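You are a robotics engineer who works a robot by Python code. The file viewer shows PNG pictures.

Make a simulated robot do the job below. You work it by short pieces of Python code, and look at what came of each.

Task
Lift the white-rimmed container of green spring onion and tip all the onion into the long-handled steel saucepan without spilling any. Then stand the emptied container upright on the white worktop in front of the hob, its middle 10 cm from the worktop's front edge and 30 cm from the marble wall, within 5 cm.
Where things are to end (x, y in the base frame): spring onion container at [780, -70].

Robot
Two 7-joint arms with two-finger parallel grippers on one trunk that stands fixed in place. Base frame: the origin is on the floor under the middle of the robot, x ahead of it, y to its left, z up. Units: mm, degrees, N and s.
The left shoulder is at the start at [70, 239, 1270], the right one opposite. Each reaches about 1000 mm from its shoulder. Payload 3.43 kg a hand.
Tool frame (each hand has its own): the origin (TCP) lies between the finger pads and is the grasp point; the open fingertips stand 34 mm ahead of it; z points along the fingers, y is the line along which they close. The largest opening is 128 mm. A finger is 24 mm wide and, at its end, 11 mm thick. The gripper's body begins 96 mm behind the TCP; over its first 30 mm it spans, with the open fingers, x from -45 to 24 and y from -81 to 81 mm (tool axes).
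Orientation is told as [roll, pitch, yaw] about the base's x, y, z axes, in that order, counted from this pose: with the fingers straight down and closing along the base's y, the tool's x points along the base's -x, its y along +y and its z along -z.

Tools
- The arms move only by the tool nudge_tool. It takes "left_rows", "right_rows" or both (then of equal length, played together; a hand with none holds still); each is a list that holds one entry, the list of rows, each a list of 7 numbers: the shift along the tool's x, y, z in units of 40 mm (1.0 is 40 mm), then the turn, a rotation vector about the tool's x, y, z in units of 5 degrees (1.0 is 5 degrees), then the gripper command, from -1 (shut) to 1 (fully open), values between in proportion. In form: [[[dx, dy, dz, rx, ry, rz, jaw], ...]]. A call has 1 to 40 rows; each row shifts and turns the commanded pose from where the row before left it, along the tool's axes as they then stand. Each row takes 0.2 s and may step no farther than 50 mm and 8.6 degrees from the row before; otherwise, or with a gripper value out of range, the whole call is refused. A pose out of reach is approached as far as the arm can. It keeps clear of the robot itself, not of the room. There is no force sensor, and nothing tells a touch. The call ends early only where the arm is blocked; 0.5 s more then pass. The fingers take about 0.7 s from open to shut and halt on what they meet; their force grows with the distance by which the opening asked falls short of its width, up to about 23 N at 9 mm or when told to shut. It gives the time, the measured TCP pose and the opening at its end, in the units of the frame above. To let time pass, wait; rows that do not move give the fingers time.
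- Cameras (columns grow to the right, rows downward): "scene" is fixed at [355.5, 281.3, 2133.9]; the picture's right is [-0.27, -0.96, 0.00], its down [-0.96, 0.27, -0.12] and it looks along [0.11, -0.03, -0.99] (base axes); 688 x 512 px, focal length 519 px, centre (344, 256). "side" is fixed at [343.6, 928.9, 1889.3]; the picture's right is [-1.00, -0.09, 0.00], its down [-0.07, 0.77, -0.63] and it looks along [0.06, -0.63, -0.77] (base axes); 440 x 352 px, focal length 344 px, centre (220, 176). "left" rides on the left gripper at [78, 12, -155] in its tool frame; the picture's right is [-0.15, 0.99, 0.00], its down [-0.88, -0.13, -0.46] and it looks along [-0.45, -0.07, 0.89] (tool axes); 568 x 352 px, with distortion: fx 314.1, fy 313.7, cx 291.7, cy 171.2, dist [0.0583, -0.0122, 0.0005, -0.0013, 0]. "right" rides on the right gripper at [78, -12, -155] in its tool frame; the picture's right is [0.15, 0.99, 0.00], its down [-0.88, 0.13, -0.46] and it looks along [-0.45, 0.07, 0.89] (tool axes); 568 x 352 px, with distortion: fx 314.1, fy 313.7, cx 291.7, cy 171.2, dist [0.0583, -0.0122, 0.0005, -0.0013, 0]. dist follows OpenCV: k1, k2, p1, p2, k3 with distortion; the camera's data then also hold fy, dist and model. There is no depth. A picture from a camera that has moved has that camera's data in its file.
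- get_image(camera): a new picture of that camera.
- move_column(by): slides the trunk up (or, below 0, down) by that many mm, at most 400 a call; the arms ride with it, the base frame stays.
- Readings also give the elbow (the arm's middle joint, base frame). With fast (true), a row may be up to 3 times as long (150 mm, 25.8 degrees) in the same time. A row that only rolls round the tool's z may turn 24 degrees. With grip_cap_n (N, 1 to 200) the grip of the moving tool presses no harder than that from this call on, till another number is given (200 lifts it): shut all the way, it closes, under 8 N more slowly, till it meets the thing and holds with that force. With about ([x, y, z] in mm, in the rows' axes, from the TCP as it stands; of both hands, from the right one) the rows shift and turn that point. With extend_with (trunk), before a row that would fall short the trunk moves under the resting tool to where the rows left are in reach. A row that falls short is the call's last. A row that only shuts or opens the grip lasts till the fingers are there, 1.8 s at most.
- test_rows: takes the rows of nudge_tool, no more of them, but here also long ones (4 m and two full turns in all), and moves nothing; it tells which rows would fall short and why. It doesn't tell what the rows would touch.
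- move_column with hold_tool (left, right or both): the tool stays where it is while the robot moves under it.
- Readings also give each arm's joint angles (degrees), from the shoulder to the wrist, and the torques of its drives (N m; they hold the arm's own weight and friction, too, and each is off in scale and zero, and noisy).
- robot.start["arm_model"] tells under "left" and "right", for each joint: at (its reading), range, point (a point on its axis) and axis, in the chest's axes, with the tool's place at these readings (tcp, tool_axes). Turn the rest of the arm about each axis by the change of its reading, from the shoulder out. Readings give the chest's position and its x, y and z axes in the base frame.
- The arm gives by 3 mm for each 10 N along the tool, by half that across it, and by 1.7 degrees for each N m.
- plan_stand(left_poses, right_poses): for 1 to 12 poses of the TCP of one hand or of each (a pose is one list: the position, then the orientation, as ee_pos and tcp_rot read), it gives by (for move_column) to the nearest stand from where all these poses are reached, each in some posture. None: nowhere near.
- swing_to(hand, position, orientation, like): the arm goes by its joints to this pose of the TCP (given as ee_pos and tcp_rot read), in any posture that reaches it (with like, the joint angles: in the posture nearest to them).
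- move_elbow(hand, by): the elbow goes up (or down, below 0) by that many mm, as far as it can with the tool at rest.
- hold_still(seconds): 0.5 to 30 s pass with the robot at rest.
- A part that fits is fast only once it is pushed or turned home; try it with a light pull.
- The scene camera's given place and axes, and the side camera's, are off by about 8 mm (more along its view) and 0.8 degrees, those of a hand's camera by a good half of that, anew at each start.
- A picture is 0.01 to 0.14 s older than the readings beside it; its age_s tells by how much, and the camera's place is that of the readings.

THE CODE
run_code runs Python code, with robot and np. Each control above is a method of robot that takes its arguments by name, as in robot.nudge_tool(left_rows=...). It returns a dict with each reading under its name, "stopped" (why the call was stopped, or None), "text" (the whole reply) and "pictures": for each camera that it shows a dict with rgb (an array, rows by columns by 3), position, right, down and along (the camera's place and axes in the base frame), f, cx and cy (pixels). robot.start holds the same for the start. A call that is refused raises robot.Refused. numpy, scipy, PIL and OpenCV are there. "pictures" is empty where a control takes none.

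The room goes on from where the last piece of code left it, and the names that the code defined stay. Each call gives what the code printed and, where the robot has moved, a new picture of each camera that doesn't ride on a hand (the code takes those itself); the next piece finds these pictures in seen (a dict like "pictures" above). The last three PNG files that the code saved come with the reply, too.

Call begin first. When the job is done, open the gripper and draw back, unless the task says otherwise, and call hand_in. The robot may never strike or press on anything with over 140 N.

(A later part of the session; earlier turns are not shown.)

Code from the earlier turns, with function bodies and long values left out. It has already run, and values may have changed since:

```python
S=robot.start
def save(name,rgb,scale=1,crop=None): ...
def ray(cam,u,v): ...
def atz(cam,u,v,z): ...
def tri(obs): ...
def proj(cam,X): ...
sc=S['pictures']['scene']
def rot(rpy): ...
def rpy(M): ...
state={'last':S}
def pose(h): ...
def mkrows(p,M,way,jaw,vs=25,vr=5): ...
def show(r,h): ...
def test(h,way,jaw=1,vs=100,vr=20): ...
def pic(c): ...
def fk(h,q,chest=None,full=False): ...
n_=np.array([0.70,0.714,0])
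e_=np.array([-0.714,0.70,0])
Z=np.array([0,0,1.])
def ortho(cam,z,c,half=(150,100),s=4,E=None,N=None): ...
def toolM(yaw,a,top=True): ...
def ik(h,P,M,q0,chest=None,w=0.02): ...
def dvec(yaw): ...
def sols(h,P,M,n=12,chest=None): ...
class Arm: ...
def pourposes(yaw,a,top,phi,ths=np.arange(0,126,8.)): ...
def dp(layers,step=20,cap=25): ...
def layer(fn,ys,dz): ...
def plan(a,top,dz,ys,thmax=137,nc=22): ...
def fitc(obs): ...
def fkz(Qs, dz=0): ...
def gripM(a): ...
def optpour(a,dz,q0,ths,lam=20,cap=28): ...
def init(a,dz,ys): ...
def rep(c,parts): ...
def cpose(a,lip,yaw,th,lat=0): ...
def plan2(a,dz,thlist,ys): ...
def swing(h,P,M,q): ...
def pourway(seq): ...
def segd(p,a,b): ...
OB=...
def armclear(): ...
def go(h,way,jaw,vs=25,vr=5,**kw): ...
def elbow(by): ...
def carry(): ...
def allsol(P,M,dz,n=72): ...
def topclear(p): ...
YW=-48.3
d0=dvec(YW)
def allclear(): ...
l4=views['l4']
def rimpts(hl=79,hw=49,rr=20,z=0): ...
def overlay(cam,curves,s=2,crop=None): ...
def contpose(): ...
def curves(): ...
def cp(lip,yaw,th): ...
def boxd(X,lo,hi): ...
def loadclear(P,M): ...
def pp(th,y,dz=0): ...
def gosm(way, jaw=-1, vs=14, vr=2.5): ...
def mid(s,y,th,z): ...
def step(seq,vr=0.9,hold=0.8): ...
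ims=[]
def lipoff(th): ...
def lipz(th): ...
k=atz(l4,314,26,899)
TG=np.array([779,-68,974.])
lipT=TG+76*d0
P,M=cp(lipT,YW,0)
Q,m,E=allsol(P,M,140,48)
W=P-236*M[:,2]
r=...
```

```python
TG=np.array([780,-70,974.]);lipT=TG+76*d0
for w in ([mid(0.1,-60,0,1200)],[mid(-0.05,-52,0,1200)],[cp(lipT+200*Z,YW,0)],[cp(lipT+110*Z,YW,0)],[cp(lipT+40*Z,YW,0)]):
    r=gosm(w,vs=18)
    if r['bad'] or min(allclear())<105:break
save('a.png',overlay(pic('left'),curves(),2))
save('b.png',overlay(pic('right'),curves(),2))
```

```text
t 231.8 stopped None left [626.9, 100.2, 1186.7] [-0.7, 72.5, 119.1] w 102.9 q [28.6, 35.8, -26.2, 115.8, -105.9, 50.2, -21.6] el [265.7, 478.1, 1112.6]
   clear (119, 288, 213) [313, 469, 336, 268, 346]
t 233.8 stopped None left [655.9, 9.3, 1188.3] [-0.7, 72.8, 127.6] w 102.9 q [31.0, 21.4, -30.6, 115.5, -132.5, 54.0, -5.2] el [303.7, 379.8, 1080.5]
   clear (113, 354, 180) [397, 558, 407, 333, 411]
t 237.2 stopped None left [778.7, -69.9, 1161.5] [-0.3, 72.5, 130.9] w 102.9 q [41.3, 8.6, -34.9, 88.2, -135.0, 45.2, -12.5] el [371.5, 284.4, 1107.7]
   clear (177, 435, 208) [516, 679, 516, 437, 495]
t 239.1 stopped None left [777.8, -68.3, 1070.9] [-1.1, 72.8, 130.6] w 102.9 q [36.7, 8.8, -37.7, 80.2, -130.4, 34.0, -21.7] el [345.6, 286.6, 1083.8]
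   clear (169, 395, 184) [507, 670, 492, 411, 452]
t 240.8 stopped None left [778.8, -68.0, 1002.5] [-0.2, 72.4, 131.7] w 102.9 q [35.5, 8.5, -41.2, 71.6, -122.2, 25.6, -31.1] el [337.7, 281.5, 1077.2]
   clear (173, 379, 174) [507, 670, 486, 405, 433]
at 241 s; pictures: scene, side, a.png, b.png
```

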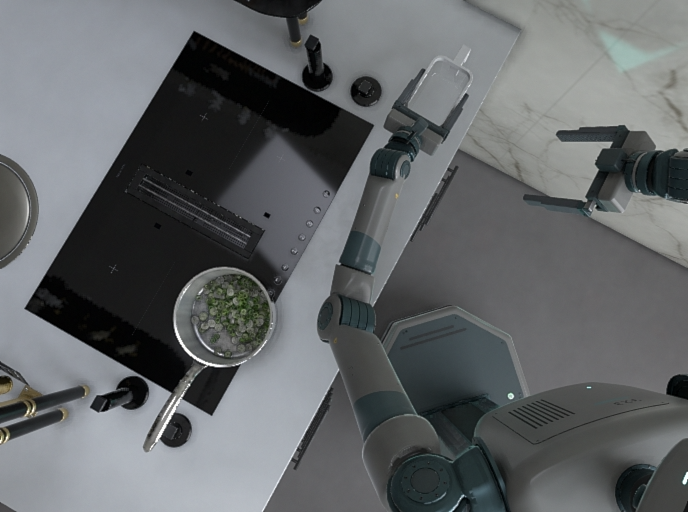

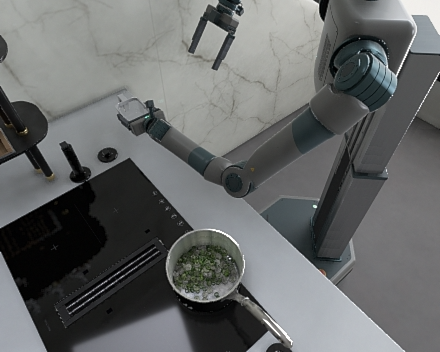

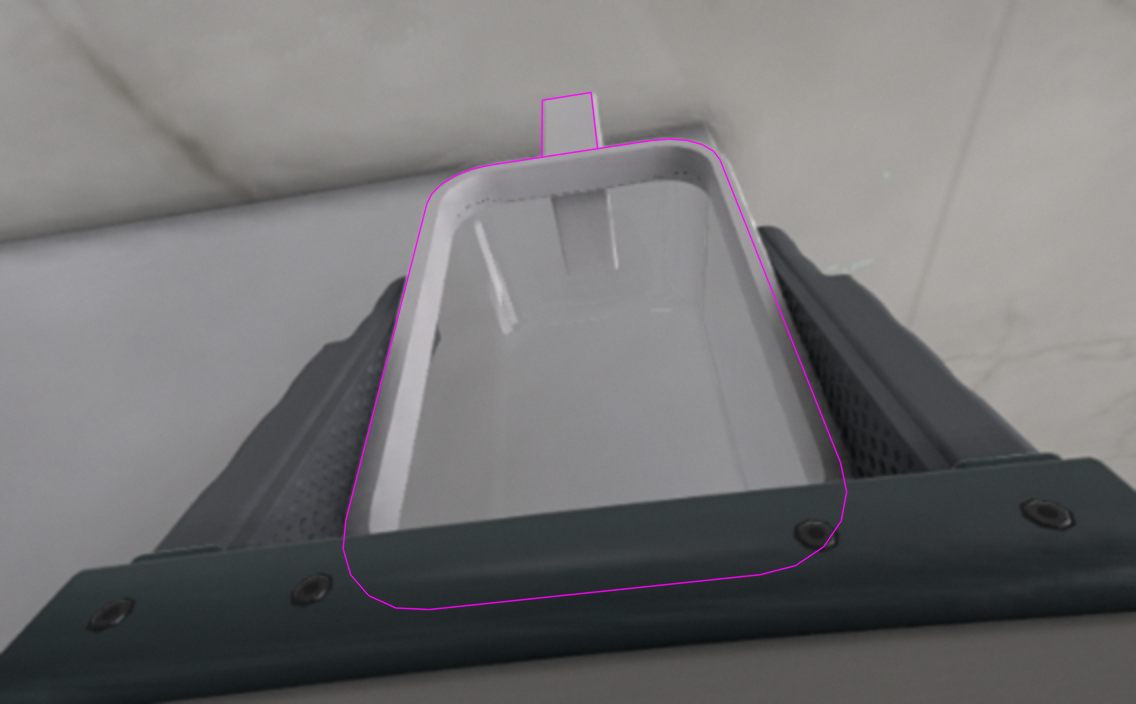

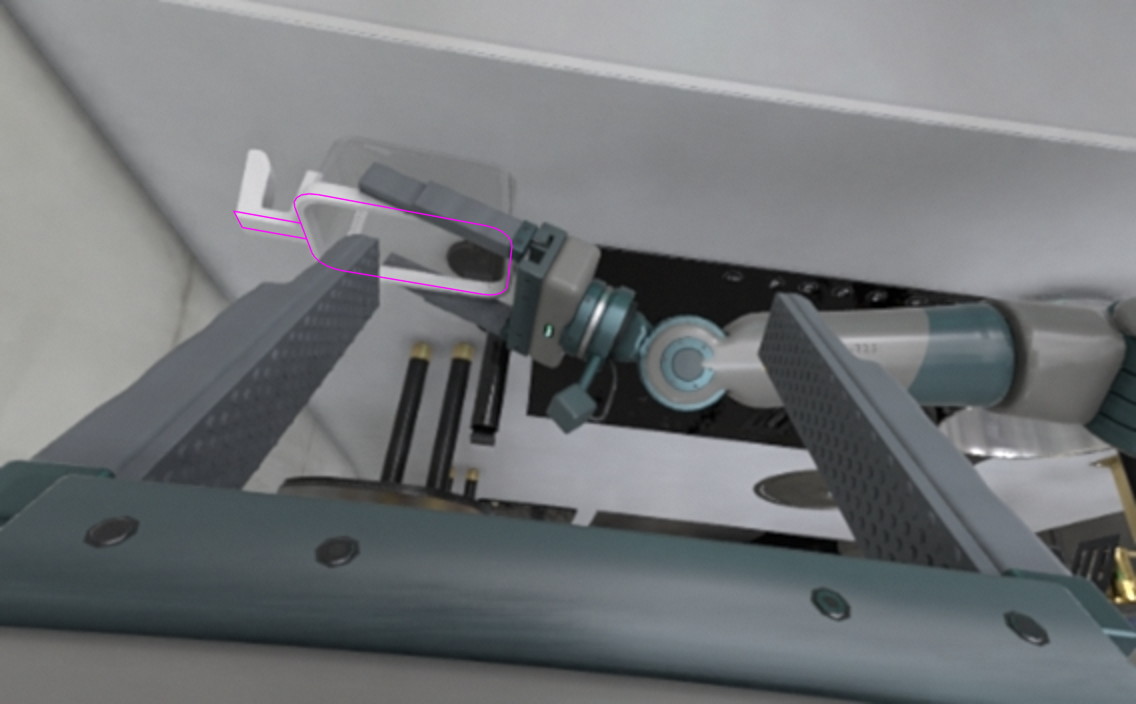

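```python
r=gosm([cp(lipT+7*Z,YW,0)],vs=8);print(r['left_joint torques'])
r=go('left',[cp(lipT+2*Z,YW,0)],-1,vs=2.5);print(r['left_joint torques'])
r=go('left',[cp(lipT-1.5*Z,YW,0)],-1,vs=2);print(r['left_joint torques'])
r=robot.hold_still(seconds=0.5);state['last']=r;show(r,'left');print(r['left_joint torques'],contpose()[0])
pa=pic('left')
save('b.png',pic('right')['rgb'],5,(100,30,320,170))
```

```text
t 242.5 stopped None left [779.9, -68.2, 968.9] [-0.9, 72.6, 130.7] w 102.9 q [36.2, 8.5, -45.0, 65.3, -110.0, 20.2, -42.5] el [339.9, 280.4, 1077.1]
   clear (173, 375, 139) [508, 671, 488, 408, 427]
[27.25, -2.01, 7.82, 8.71, 0.23, -0.96, -0.08]
t 244.2 stopped None left [777.1, -69.4, 961.8] [-0.9, 72.7, 130.8] w 102.9 q [36.1, 8.4, -45.4, 64.4, -108.1, 19.5, -44.4] el [338.8, 280.6, 1079.0]
[26.71, -2.82, 7.81, 8.23, 0.26, -0.78, -0.11]
t 245.0 stopped None left [778.9, -67.9, 960.9] [0.0, 72.7, 131.6] w 102.9 q [36.2, 8.2, -45.4, 63.9, -107.7, 19.3, -44.6] el [342.5, 279.8, 1077.6]
[23.57, 0.17, 6.72, 5.62, 0.02, -0.43, -0.03]
t 245.5 stopped None left [779.1, -67.8, 960.9] [-0.1, 72.7, 131.7] w 102.9 q [36.2, 8.2, -45.3, 63.9, -108.1, 19.3, -44.3] el [342.5, 279.8, 1077.6]
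[22.74, 0.24, 6.35, 5.95, -0.04, -0.29, 0.02] [780.5 -69.4 973.9]
at 246 s; pictures: scene, side, b.png
```

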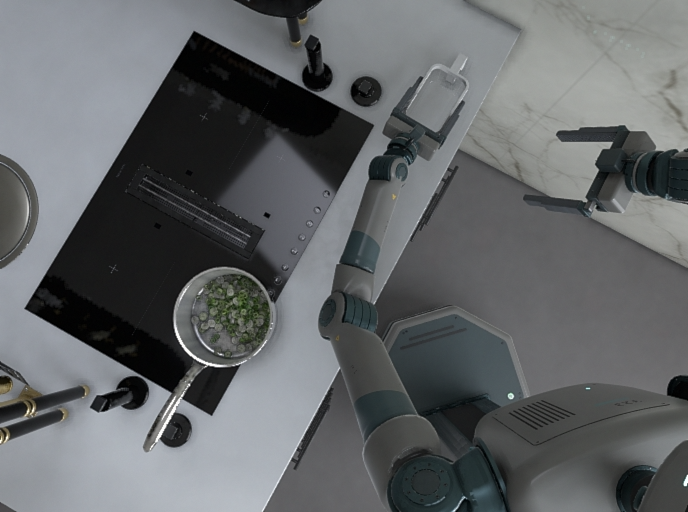

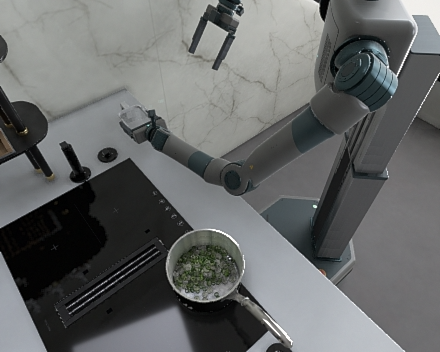

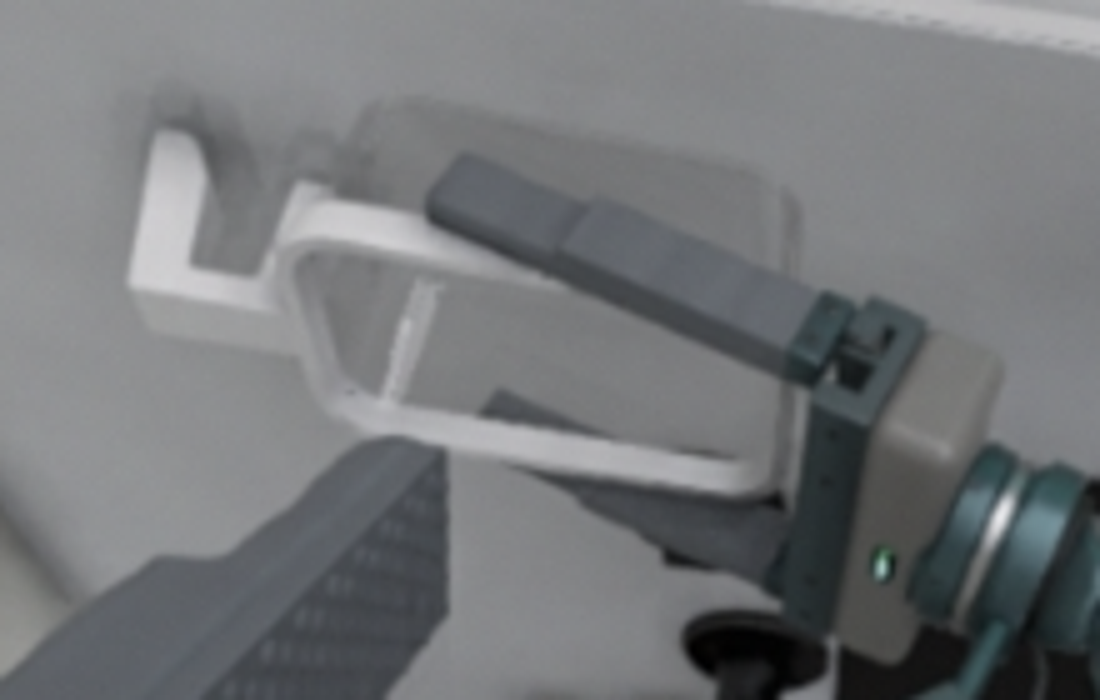

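```python
rows=[[0,0,0,0,0,0,j] for j in (0.45,0.55,0.65,0.75,0.87,1,1,1)]
r=robot.nudge_tool(left_rows=[rows]);state['last']=r;show(r,'left')
assert r['left_gripper_width']>125
P,M=pose('left')
r=gosm([(P-15*d0+25*Z,M),(P-35*d0+90*Z,M)],jaw=1,vs=10)
r=gosm([(P-45*d0+190*Z,toolM(YW,45))],jaw=1,vs=15,vr=3)
lf=pic('left');rf=pic('right')
save('a.png',lf['rgb'],2);save('b.png',rf['rgb'],2)
```

```text
t 247.9 stopped None left [779.1, -68.3, 955.5] [0.7, 72.8, 132.4] w 127.9 q [36.2, 8.2, -45.5, 63.4, -106.3, 19.0, -45.9] el [343.2, 277.8, 1078.8]
t 250.8 stopped None left [755.1, -42.2, 1049.0] [0.6, 72.7, 132.3] w 127.9 q [33.0, 12.2, -37.5, 84.1, -129.2, 33.2, -22.0] el [324.8, 310.8, 1067.8]
   clear (149, 356, 168) [472, 636, 455, 373, 413]
t 254.4 stopped None left [748.9, -36.0, 1145.0] [-0.2, 45.1, 131.6] w 127.9 q [50.5, 10.5, -39.7, 90.4, -136.7, 76.2, -0.6] el [415.4, 296.7, 1158.9]
   clear (197, 490, 259) [458, 596, 500, 445, 541]
at 254 s; pictures: scene, side, a.png, b.png
```

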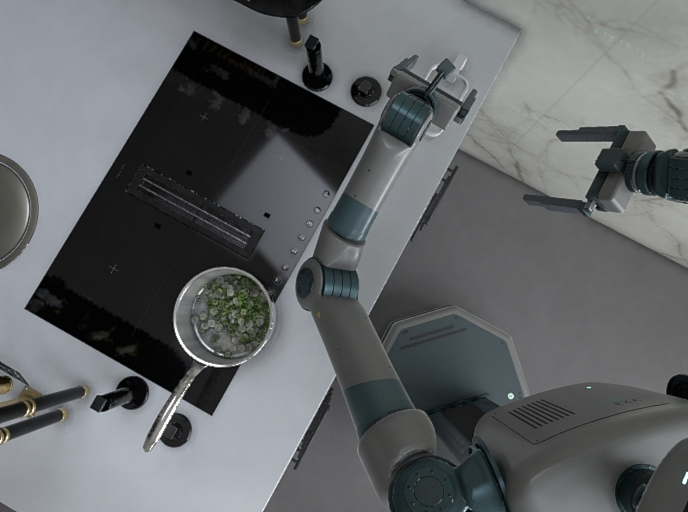

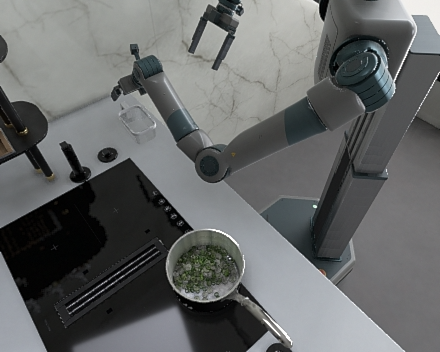

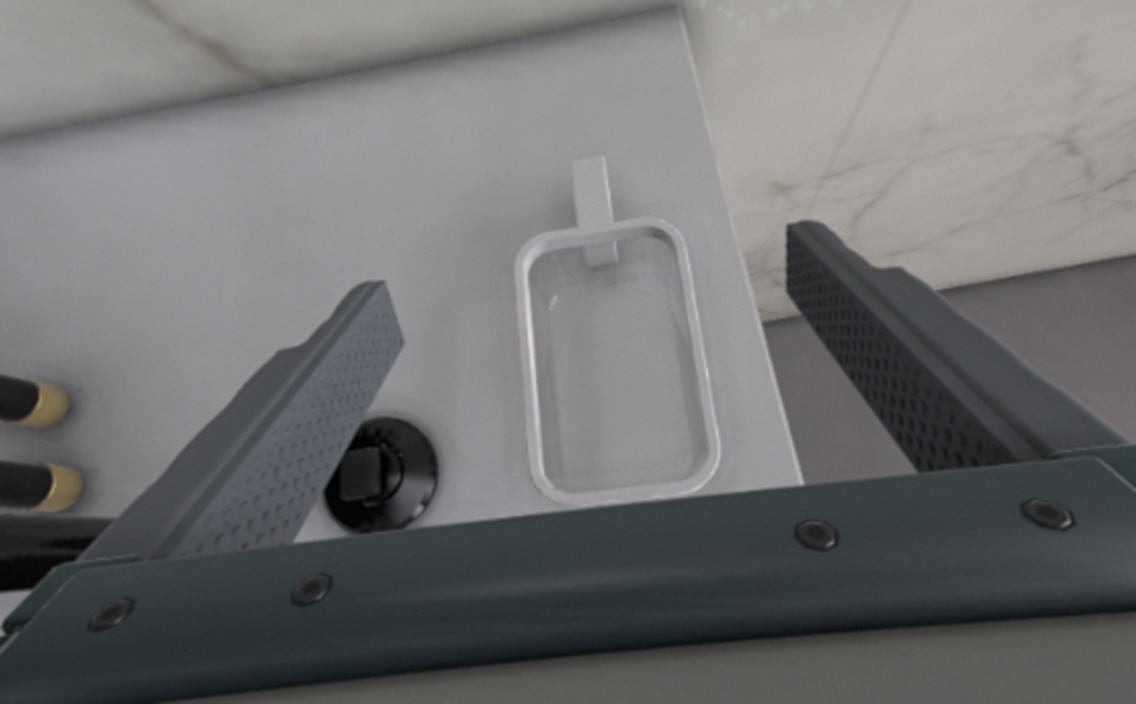

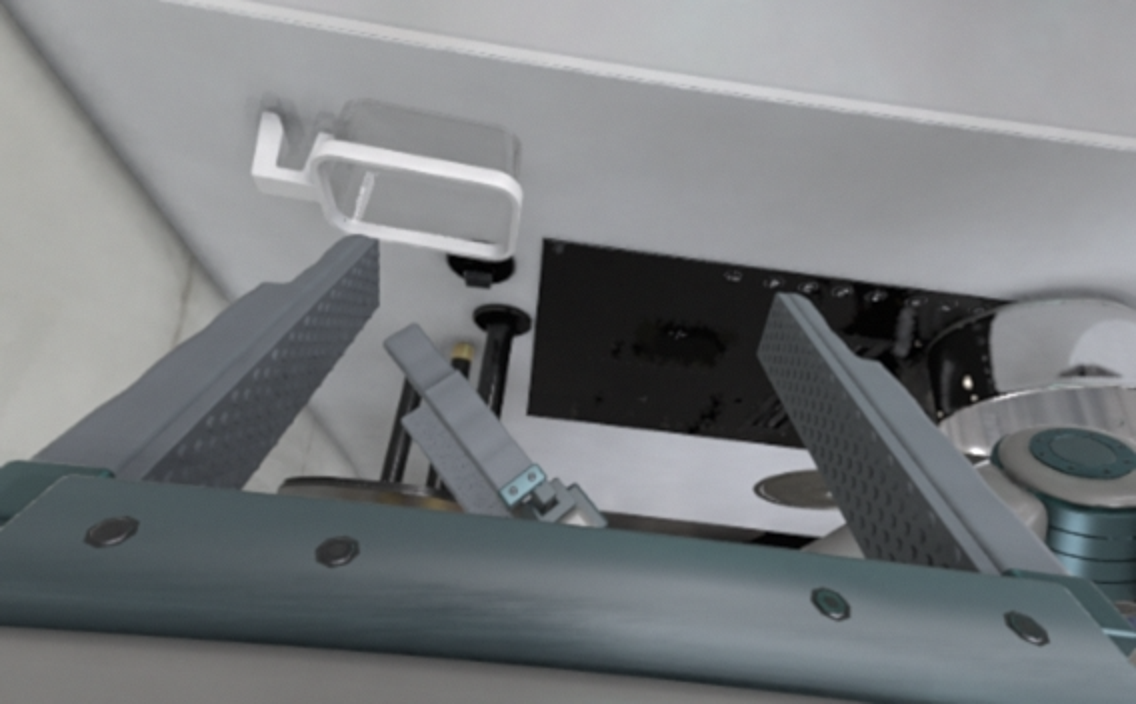

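```python
c=np.mean([atz(lf,u/2,v/2,974) for u,v in [(595,226),(628,500),(521,365),(709,352)]],0)
k=atz(lf,678/2,5/2,899);k2=atz(lf,802/2,484/2,899);ee=(k2-k)/np.linalg.norm(k2-k);nn=np.array([ee[1],-ee[0],0])
print('centre',c,'from wall',(c-k)@ee,'from edge',(c-k)@nn)
r=gosm([(np.array([640,90,1270.]),toolM(-60,50))],jaw=1,vs=20,vr=4)
r=gosm([(np.array([500,390,1290.]),toolM(-75,70))],jaw=1,vs=20,vr=4)
if not r['bad']: r=gosm([(np.array([440,520,1260.]),toolM(-60,75))],jaw=1,vs=20,vr=4)
lp=pic('left');save('a.png',lp['rgb'],2)
```

```text
centre [778.1 -71.7 974. ] from wall 302.9932418298987 from edge 100.53164138001922
t 257.4 stopped None left [640.8, 91.4, 1270.5] [0.1, 39.9, 120.2] w 127.9 q [55.9, 25.3, -29.7, 111.3, -111.8, 98.1, -0.8] el [411.7, 410.1, 1211.4]
   clear (201, 466, 311) [378, 458, 449, 419, 521]
t 262.6 stopped None left [500.3, 391.4, 1291.1] [0.1, 20.1, 104.9] w 127.9 q [57.8, 68.1, -30.8, 114.2, -77.5, 103.8, -30.4] el [234.9, 630.3, 1340.8]
   clear (270, 375, 441) [184, 170, 249, 355, 436]
t 265.2 stopped None left [439.6, 520.0, 1259.8] [-0.3, 15.0, 120.0] w 127.9 q [42.2, 93.3, -31.6, 114.0, -74.6, 86.4, -37.1] el [84.2, 668.1, 1436.2]
   clear (370, 345, 536) [153, 124, 214, 307, 406]
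at 265 s; pictures: scene, side, a.png
```

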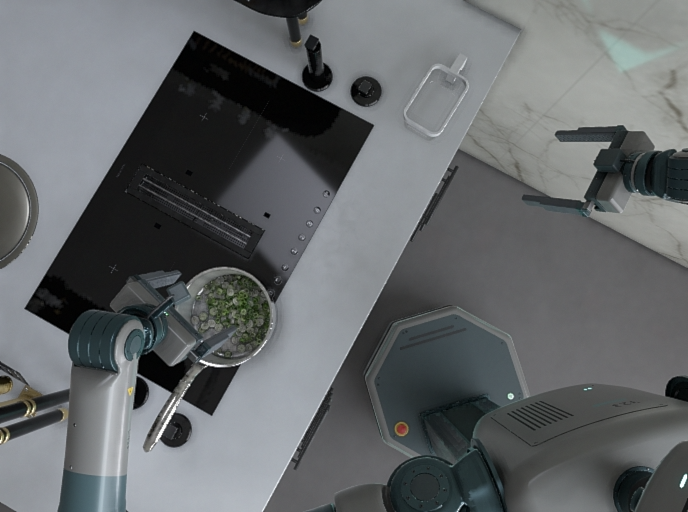

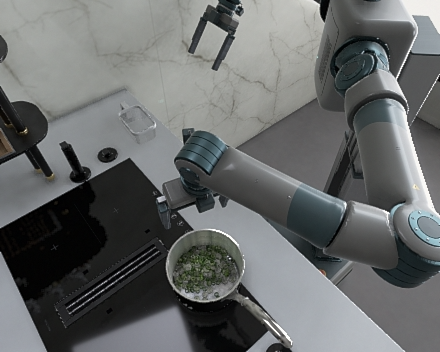

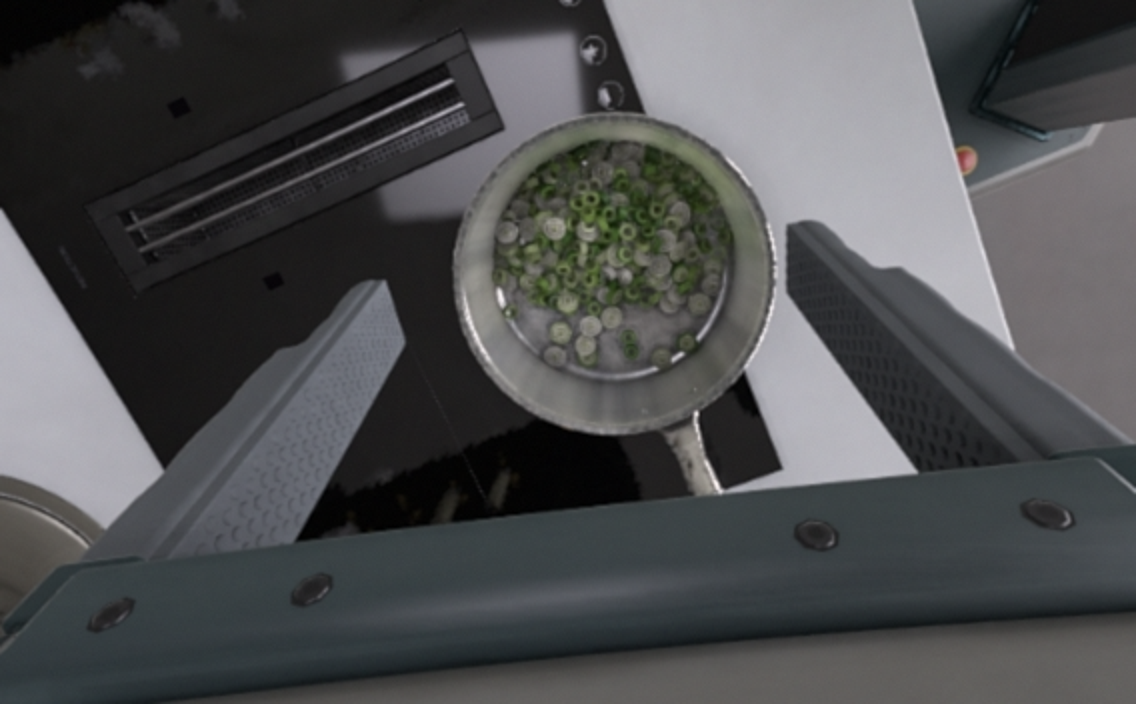

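```python
r=gosm([(np.array([490,330,1330.]),toolM(-70,60))],jaw=1,vs=20,vr=4)
r=gosm([(np.array([500,150,1330.]),toolM(-70,50))],jaw=1,vs=20,vr=4)
f=pic('scene')['rgb'];g=S['pictures']['scene']['rgb']
save('a.png',f,2)
save('b.png',np.clip(np.abs(f.astype(int)-g.astype(int))*4,0,255).astype(np.uint8),2)
save('c.png',pic('side')['rgb'],3)
```

```text
t 268.1 stopped None left [489.7, 329.0, 1331.6] [0.4, 29.9, 110.0] w 127.9 q [60.0, 66.9, -28.6, 120.2, -72.5, 96.1, -17.2] el [243.4, 627.4, 1345.2]
   clear (275, 411, 445) [252, 256, 307, 382, 478]
t 271.2 stopped None left [501.8, 148.9, 1326.6] [-0.2, 40.1, 110.0] w 127.9 q [64.2, 47.6, -35.7, 130.3, -85.9, 87.4, 5.8] el [351.8, 542.5, 1301.4]
   clear (273, 451, 401) [354, 396, 407, 405, 513]
at 271 s; pictures: scene, side, a.png, b.png, c.png
```

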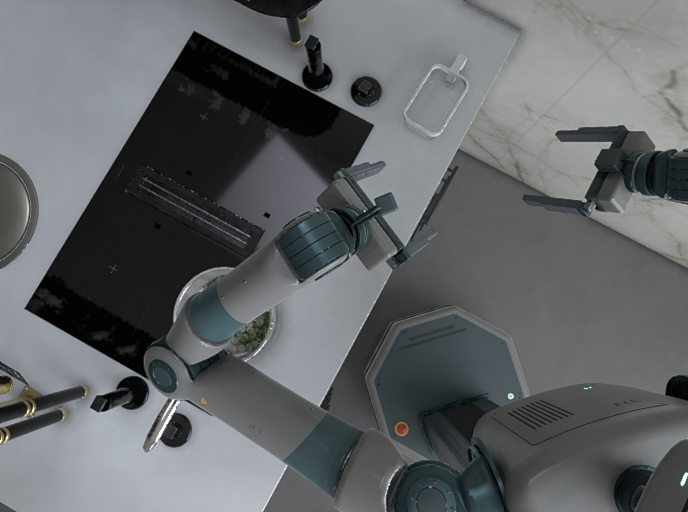

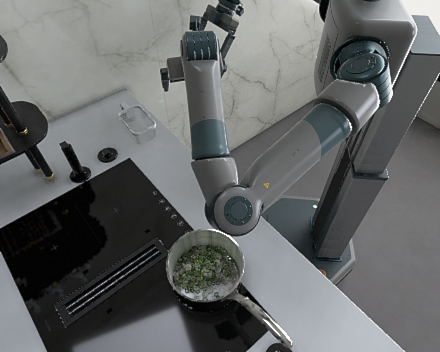

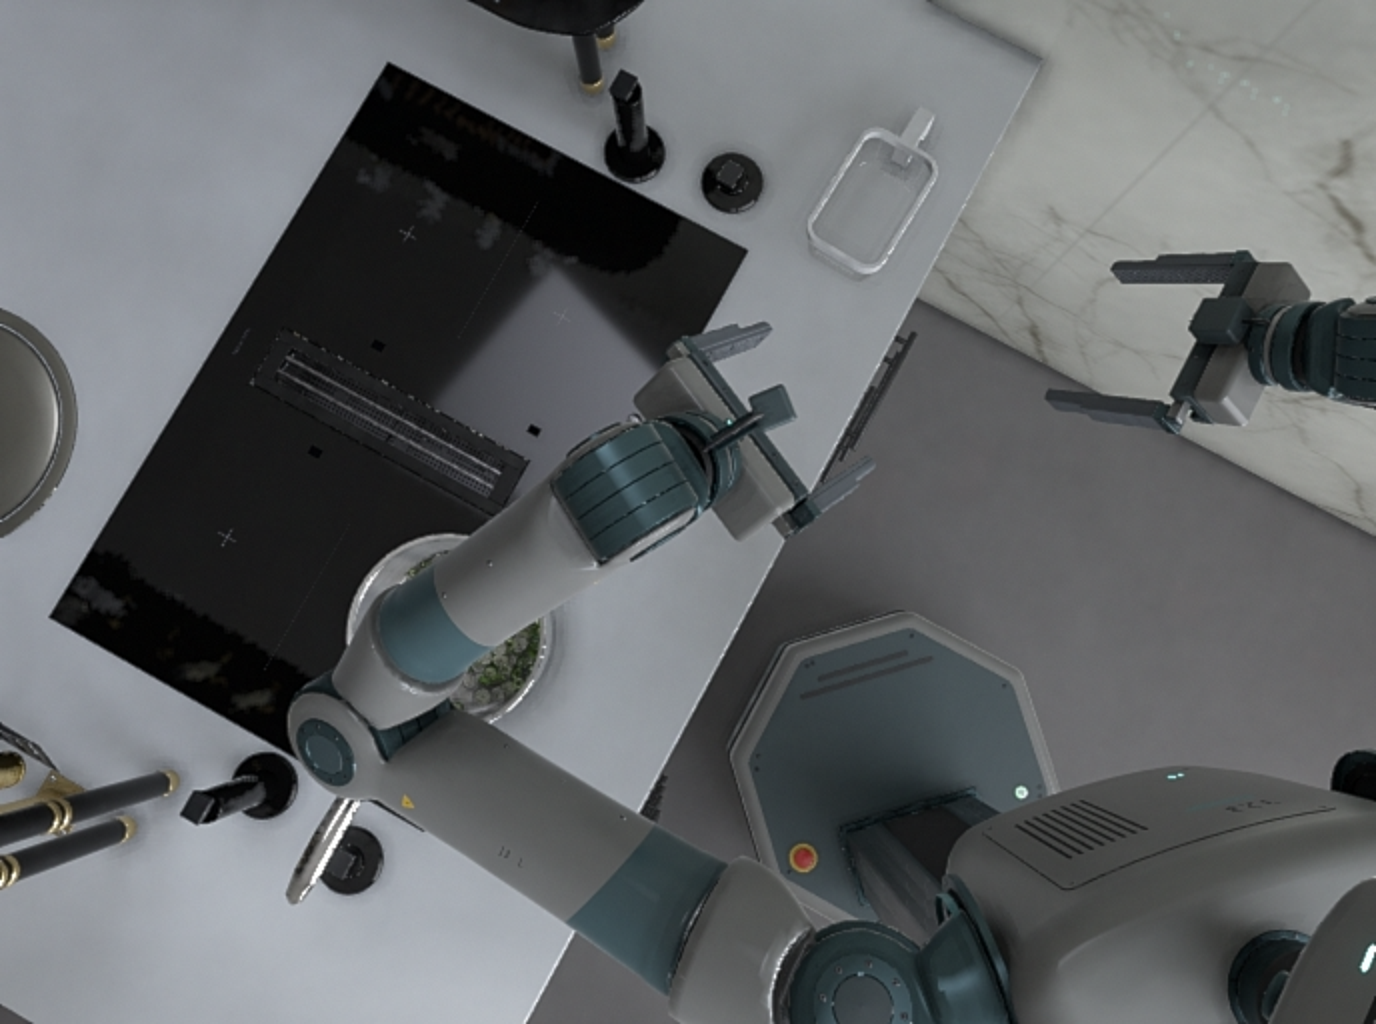

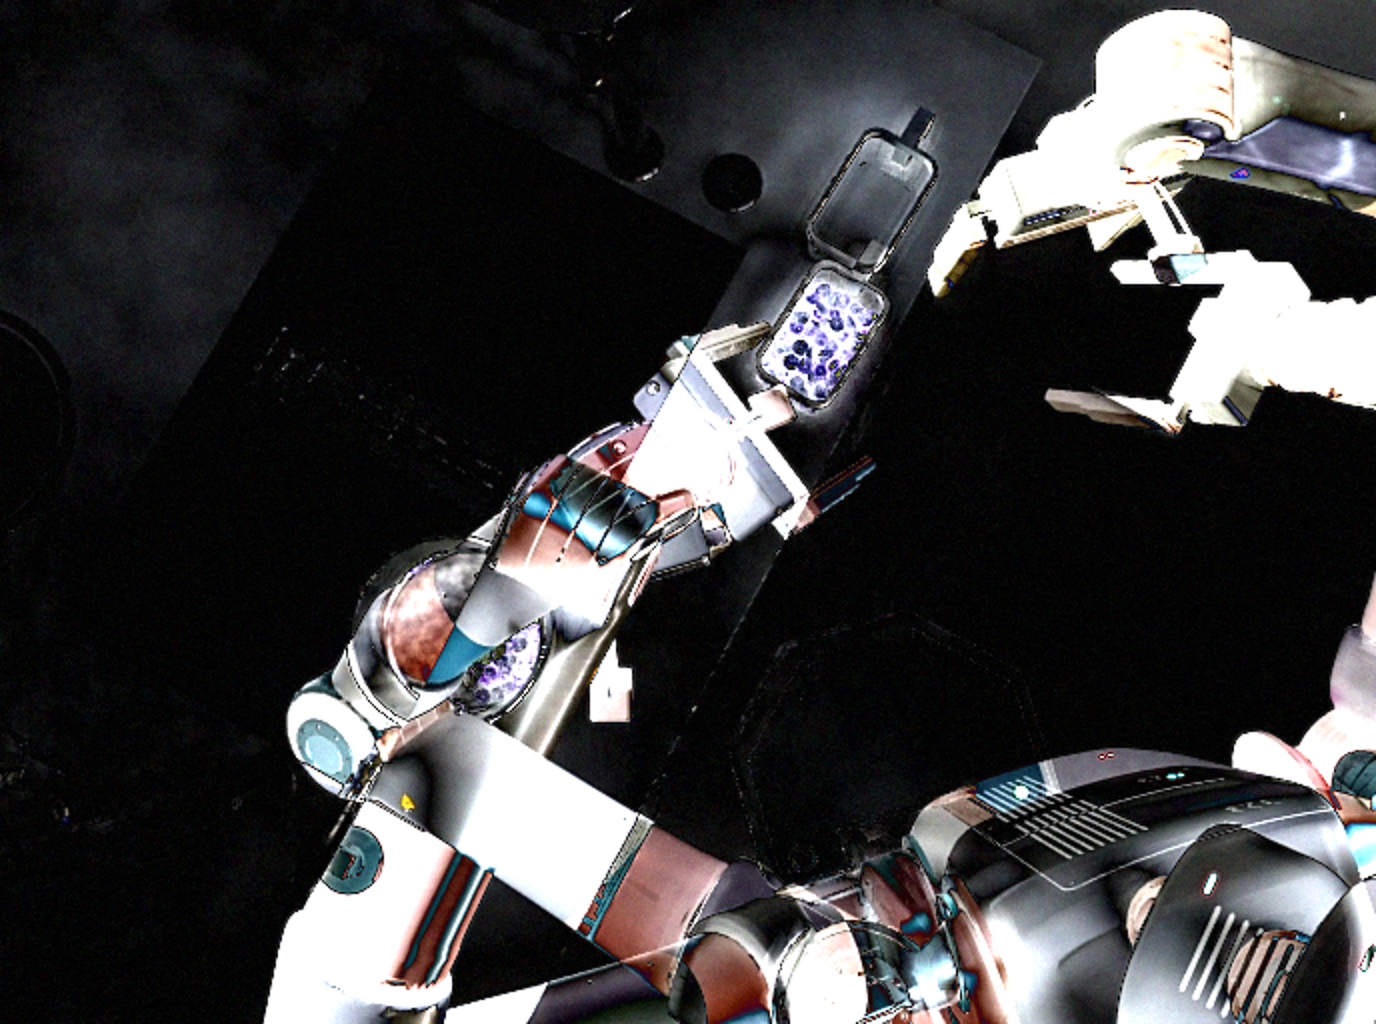

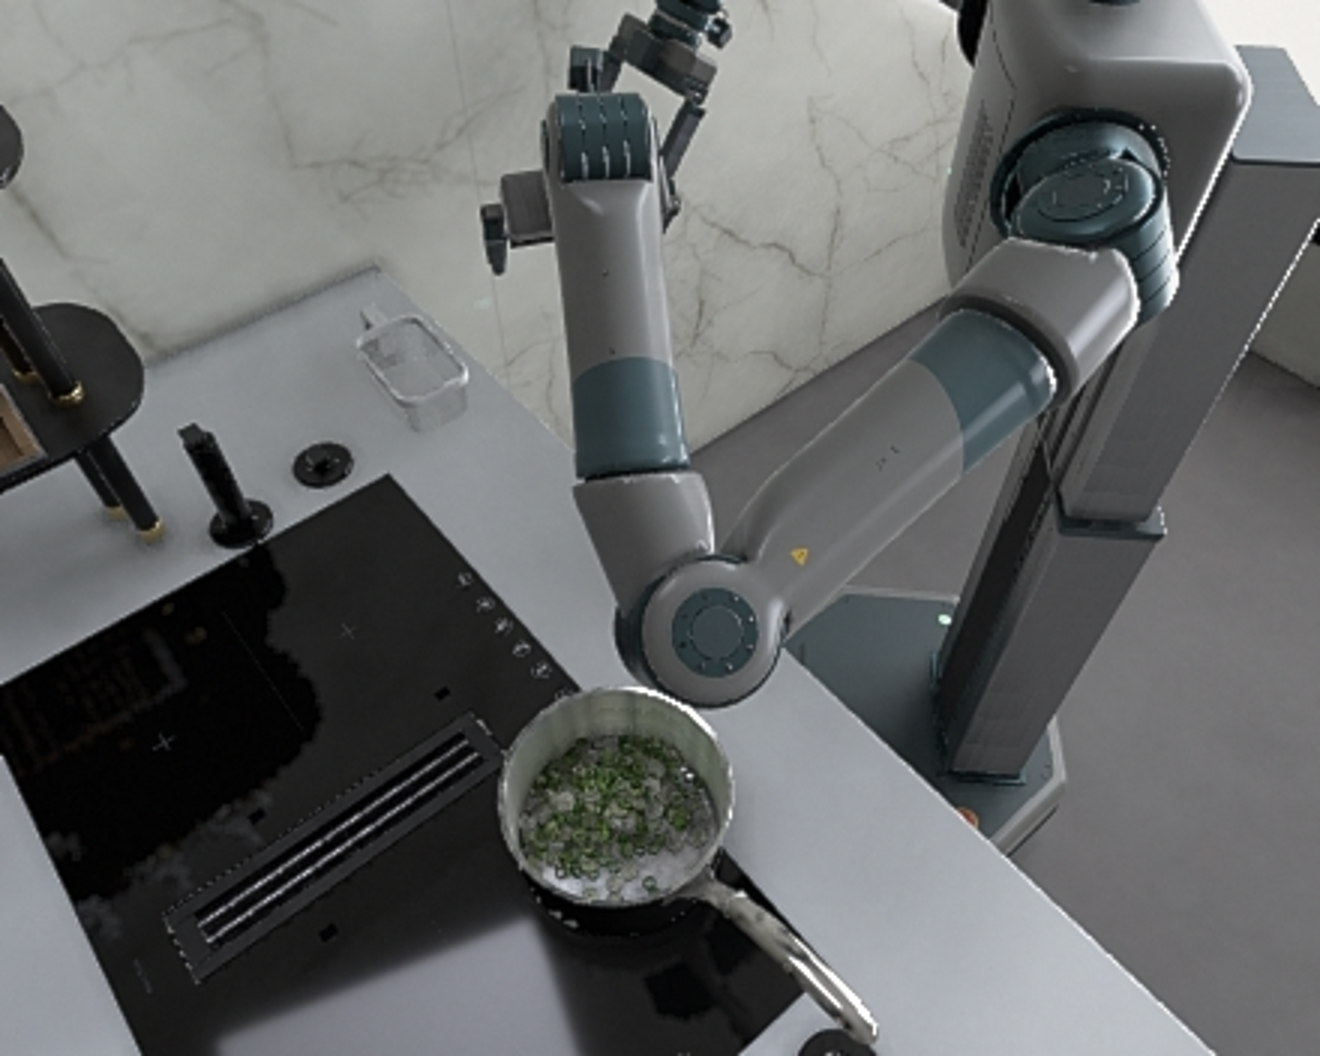

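Request:
hand_in()

```text
Handed in.
```

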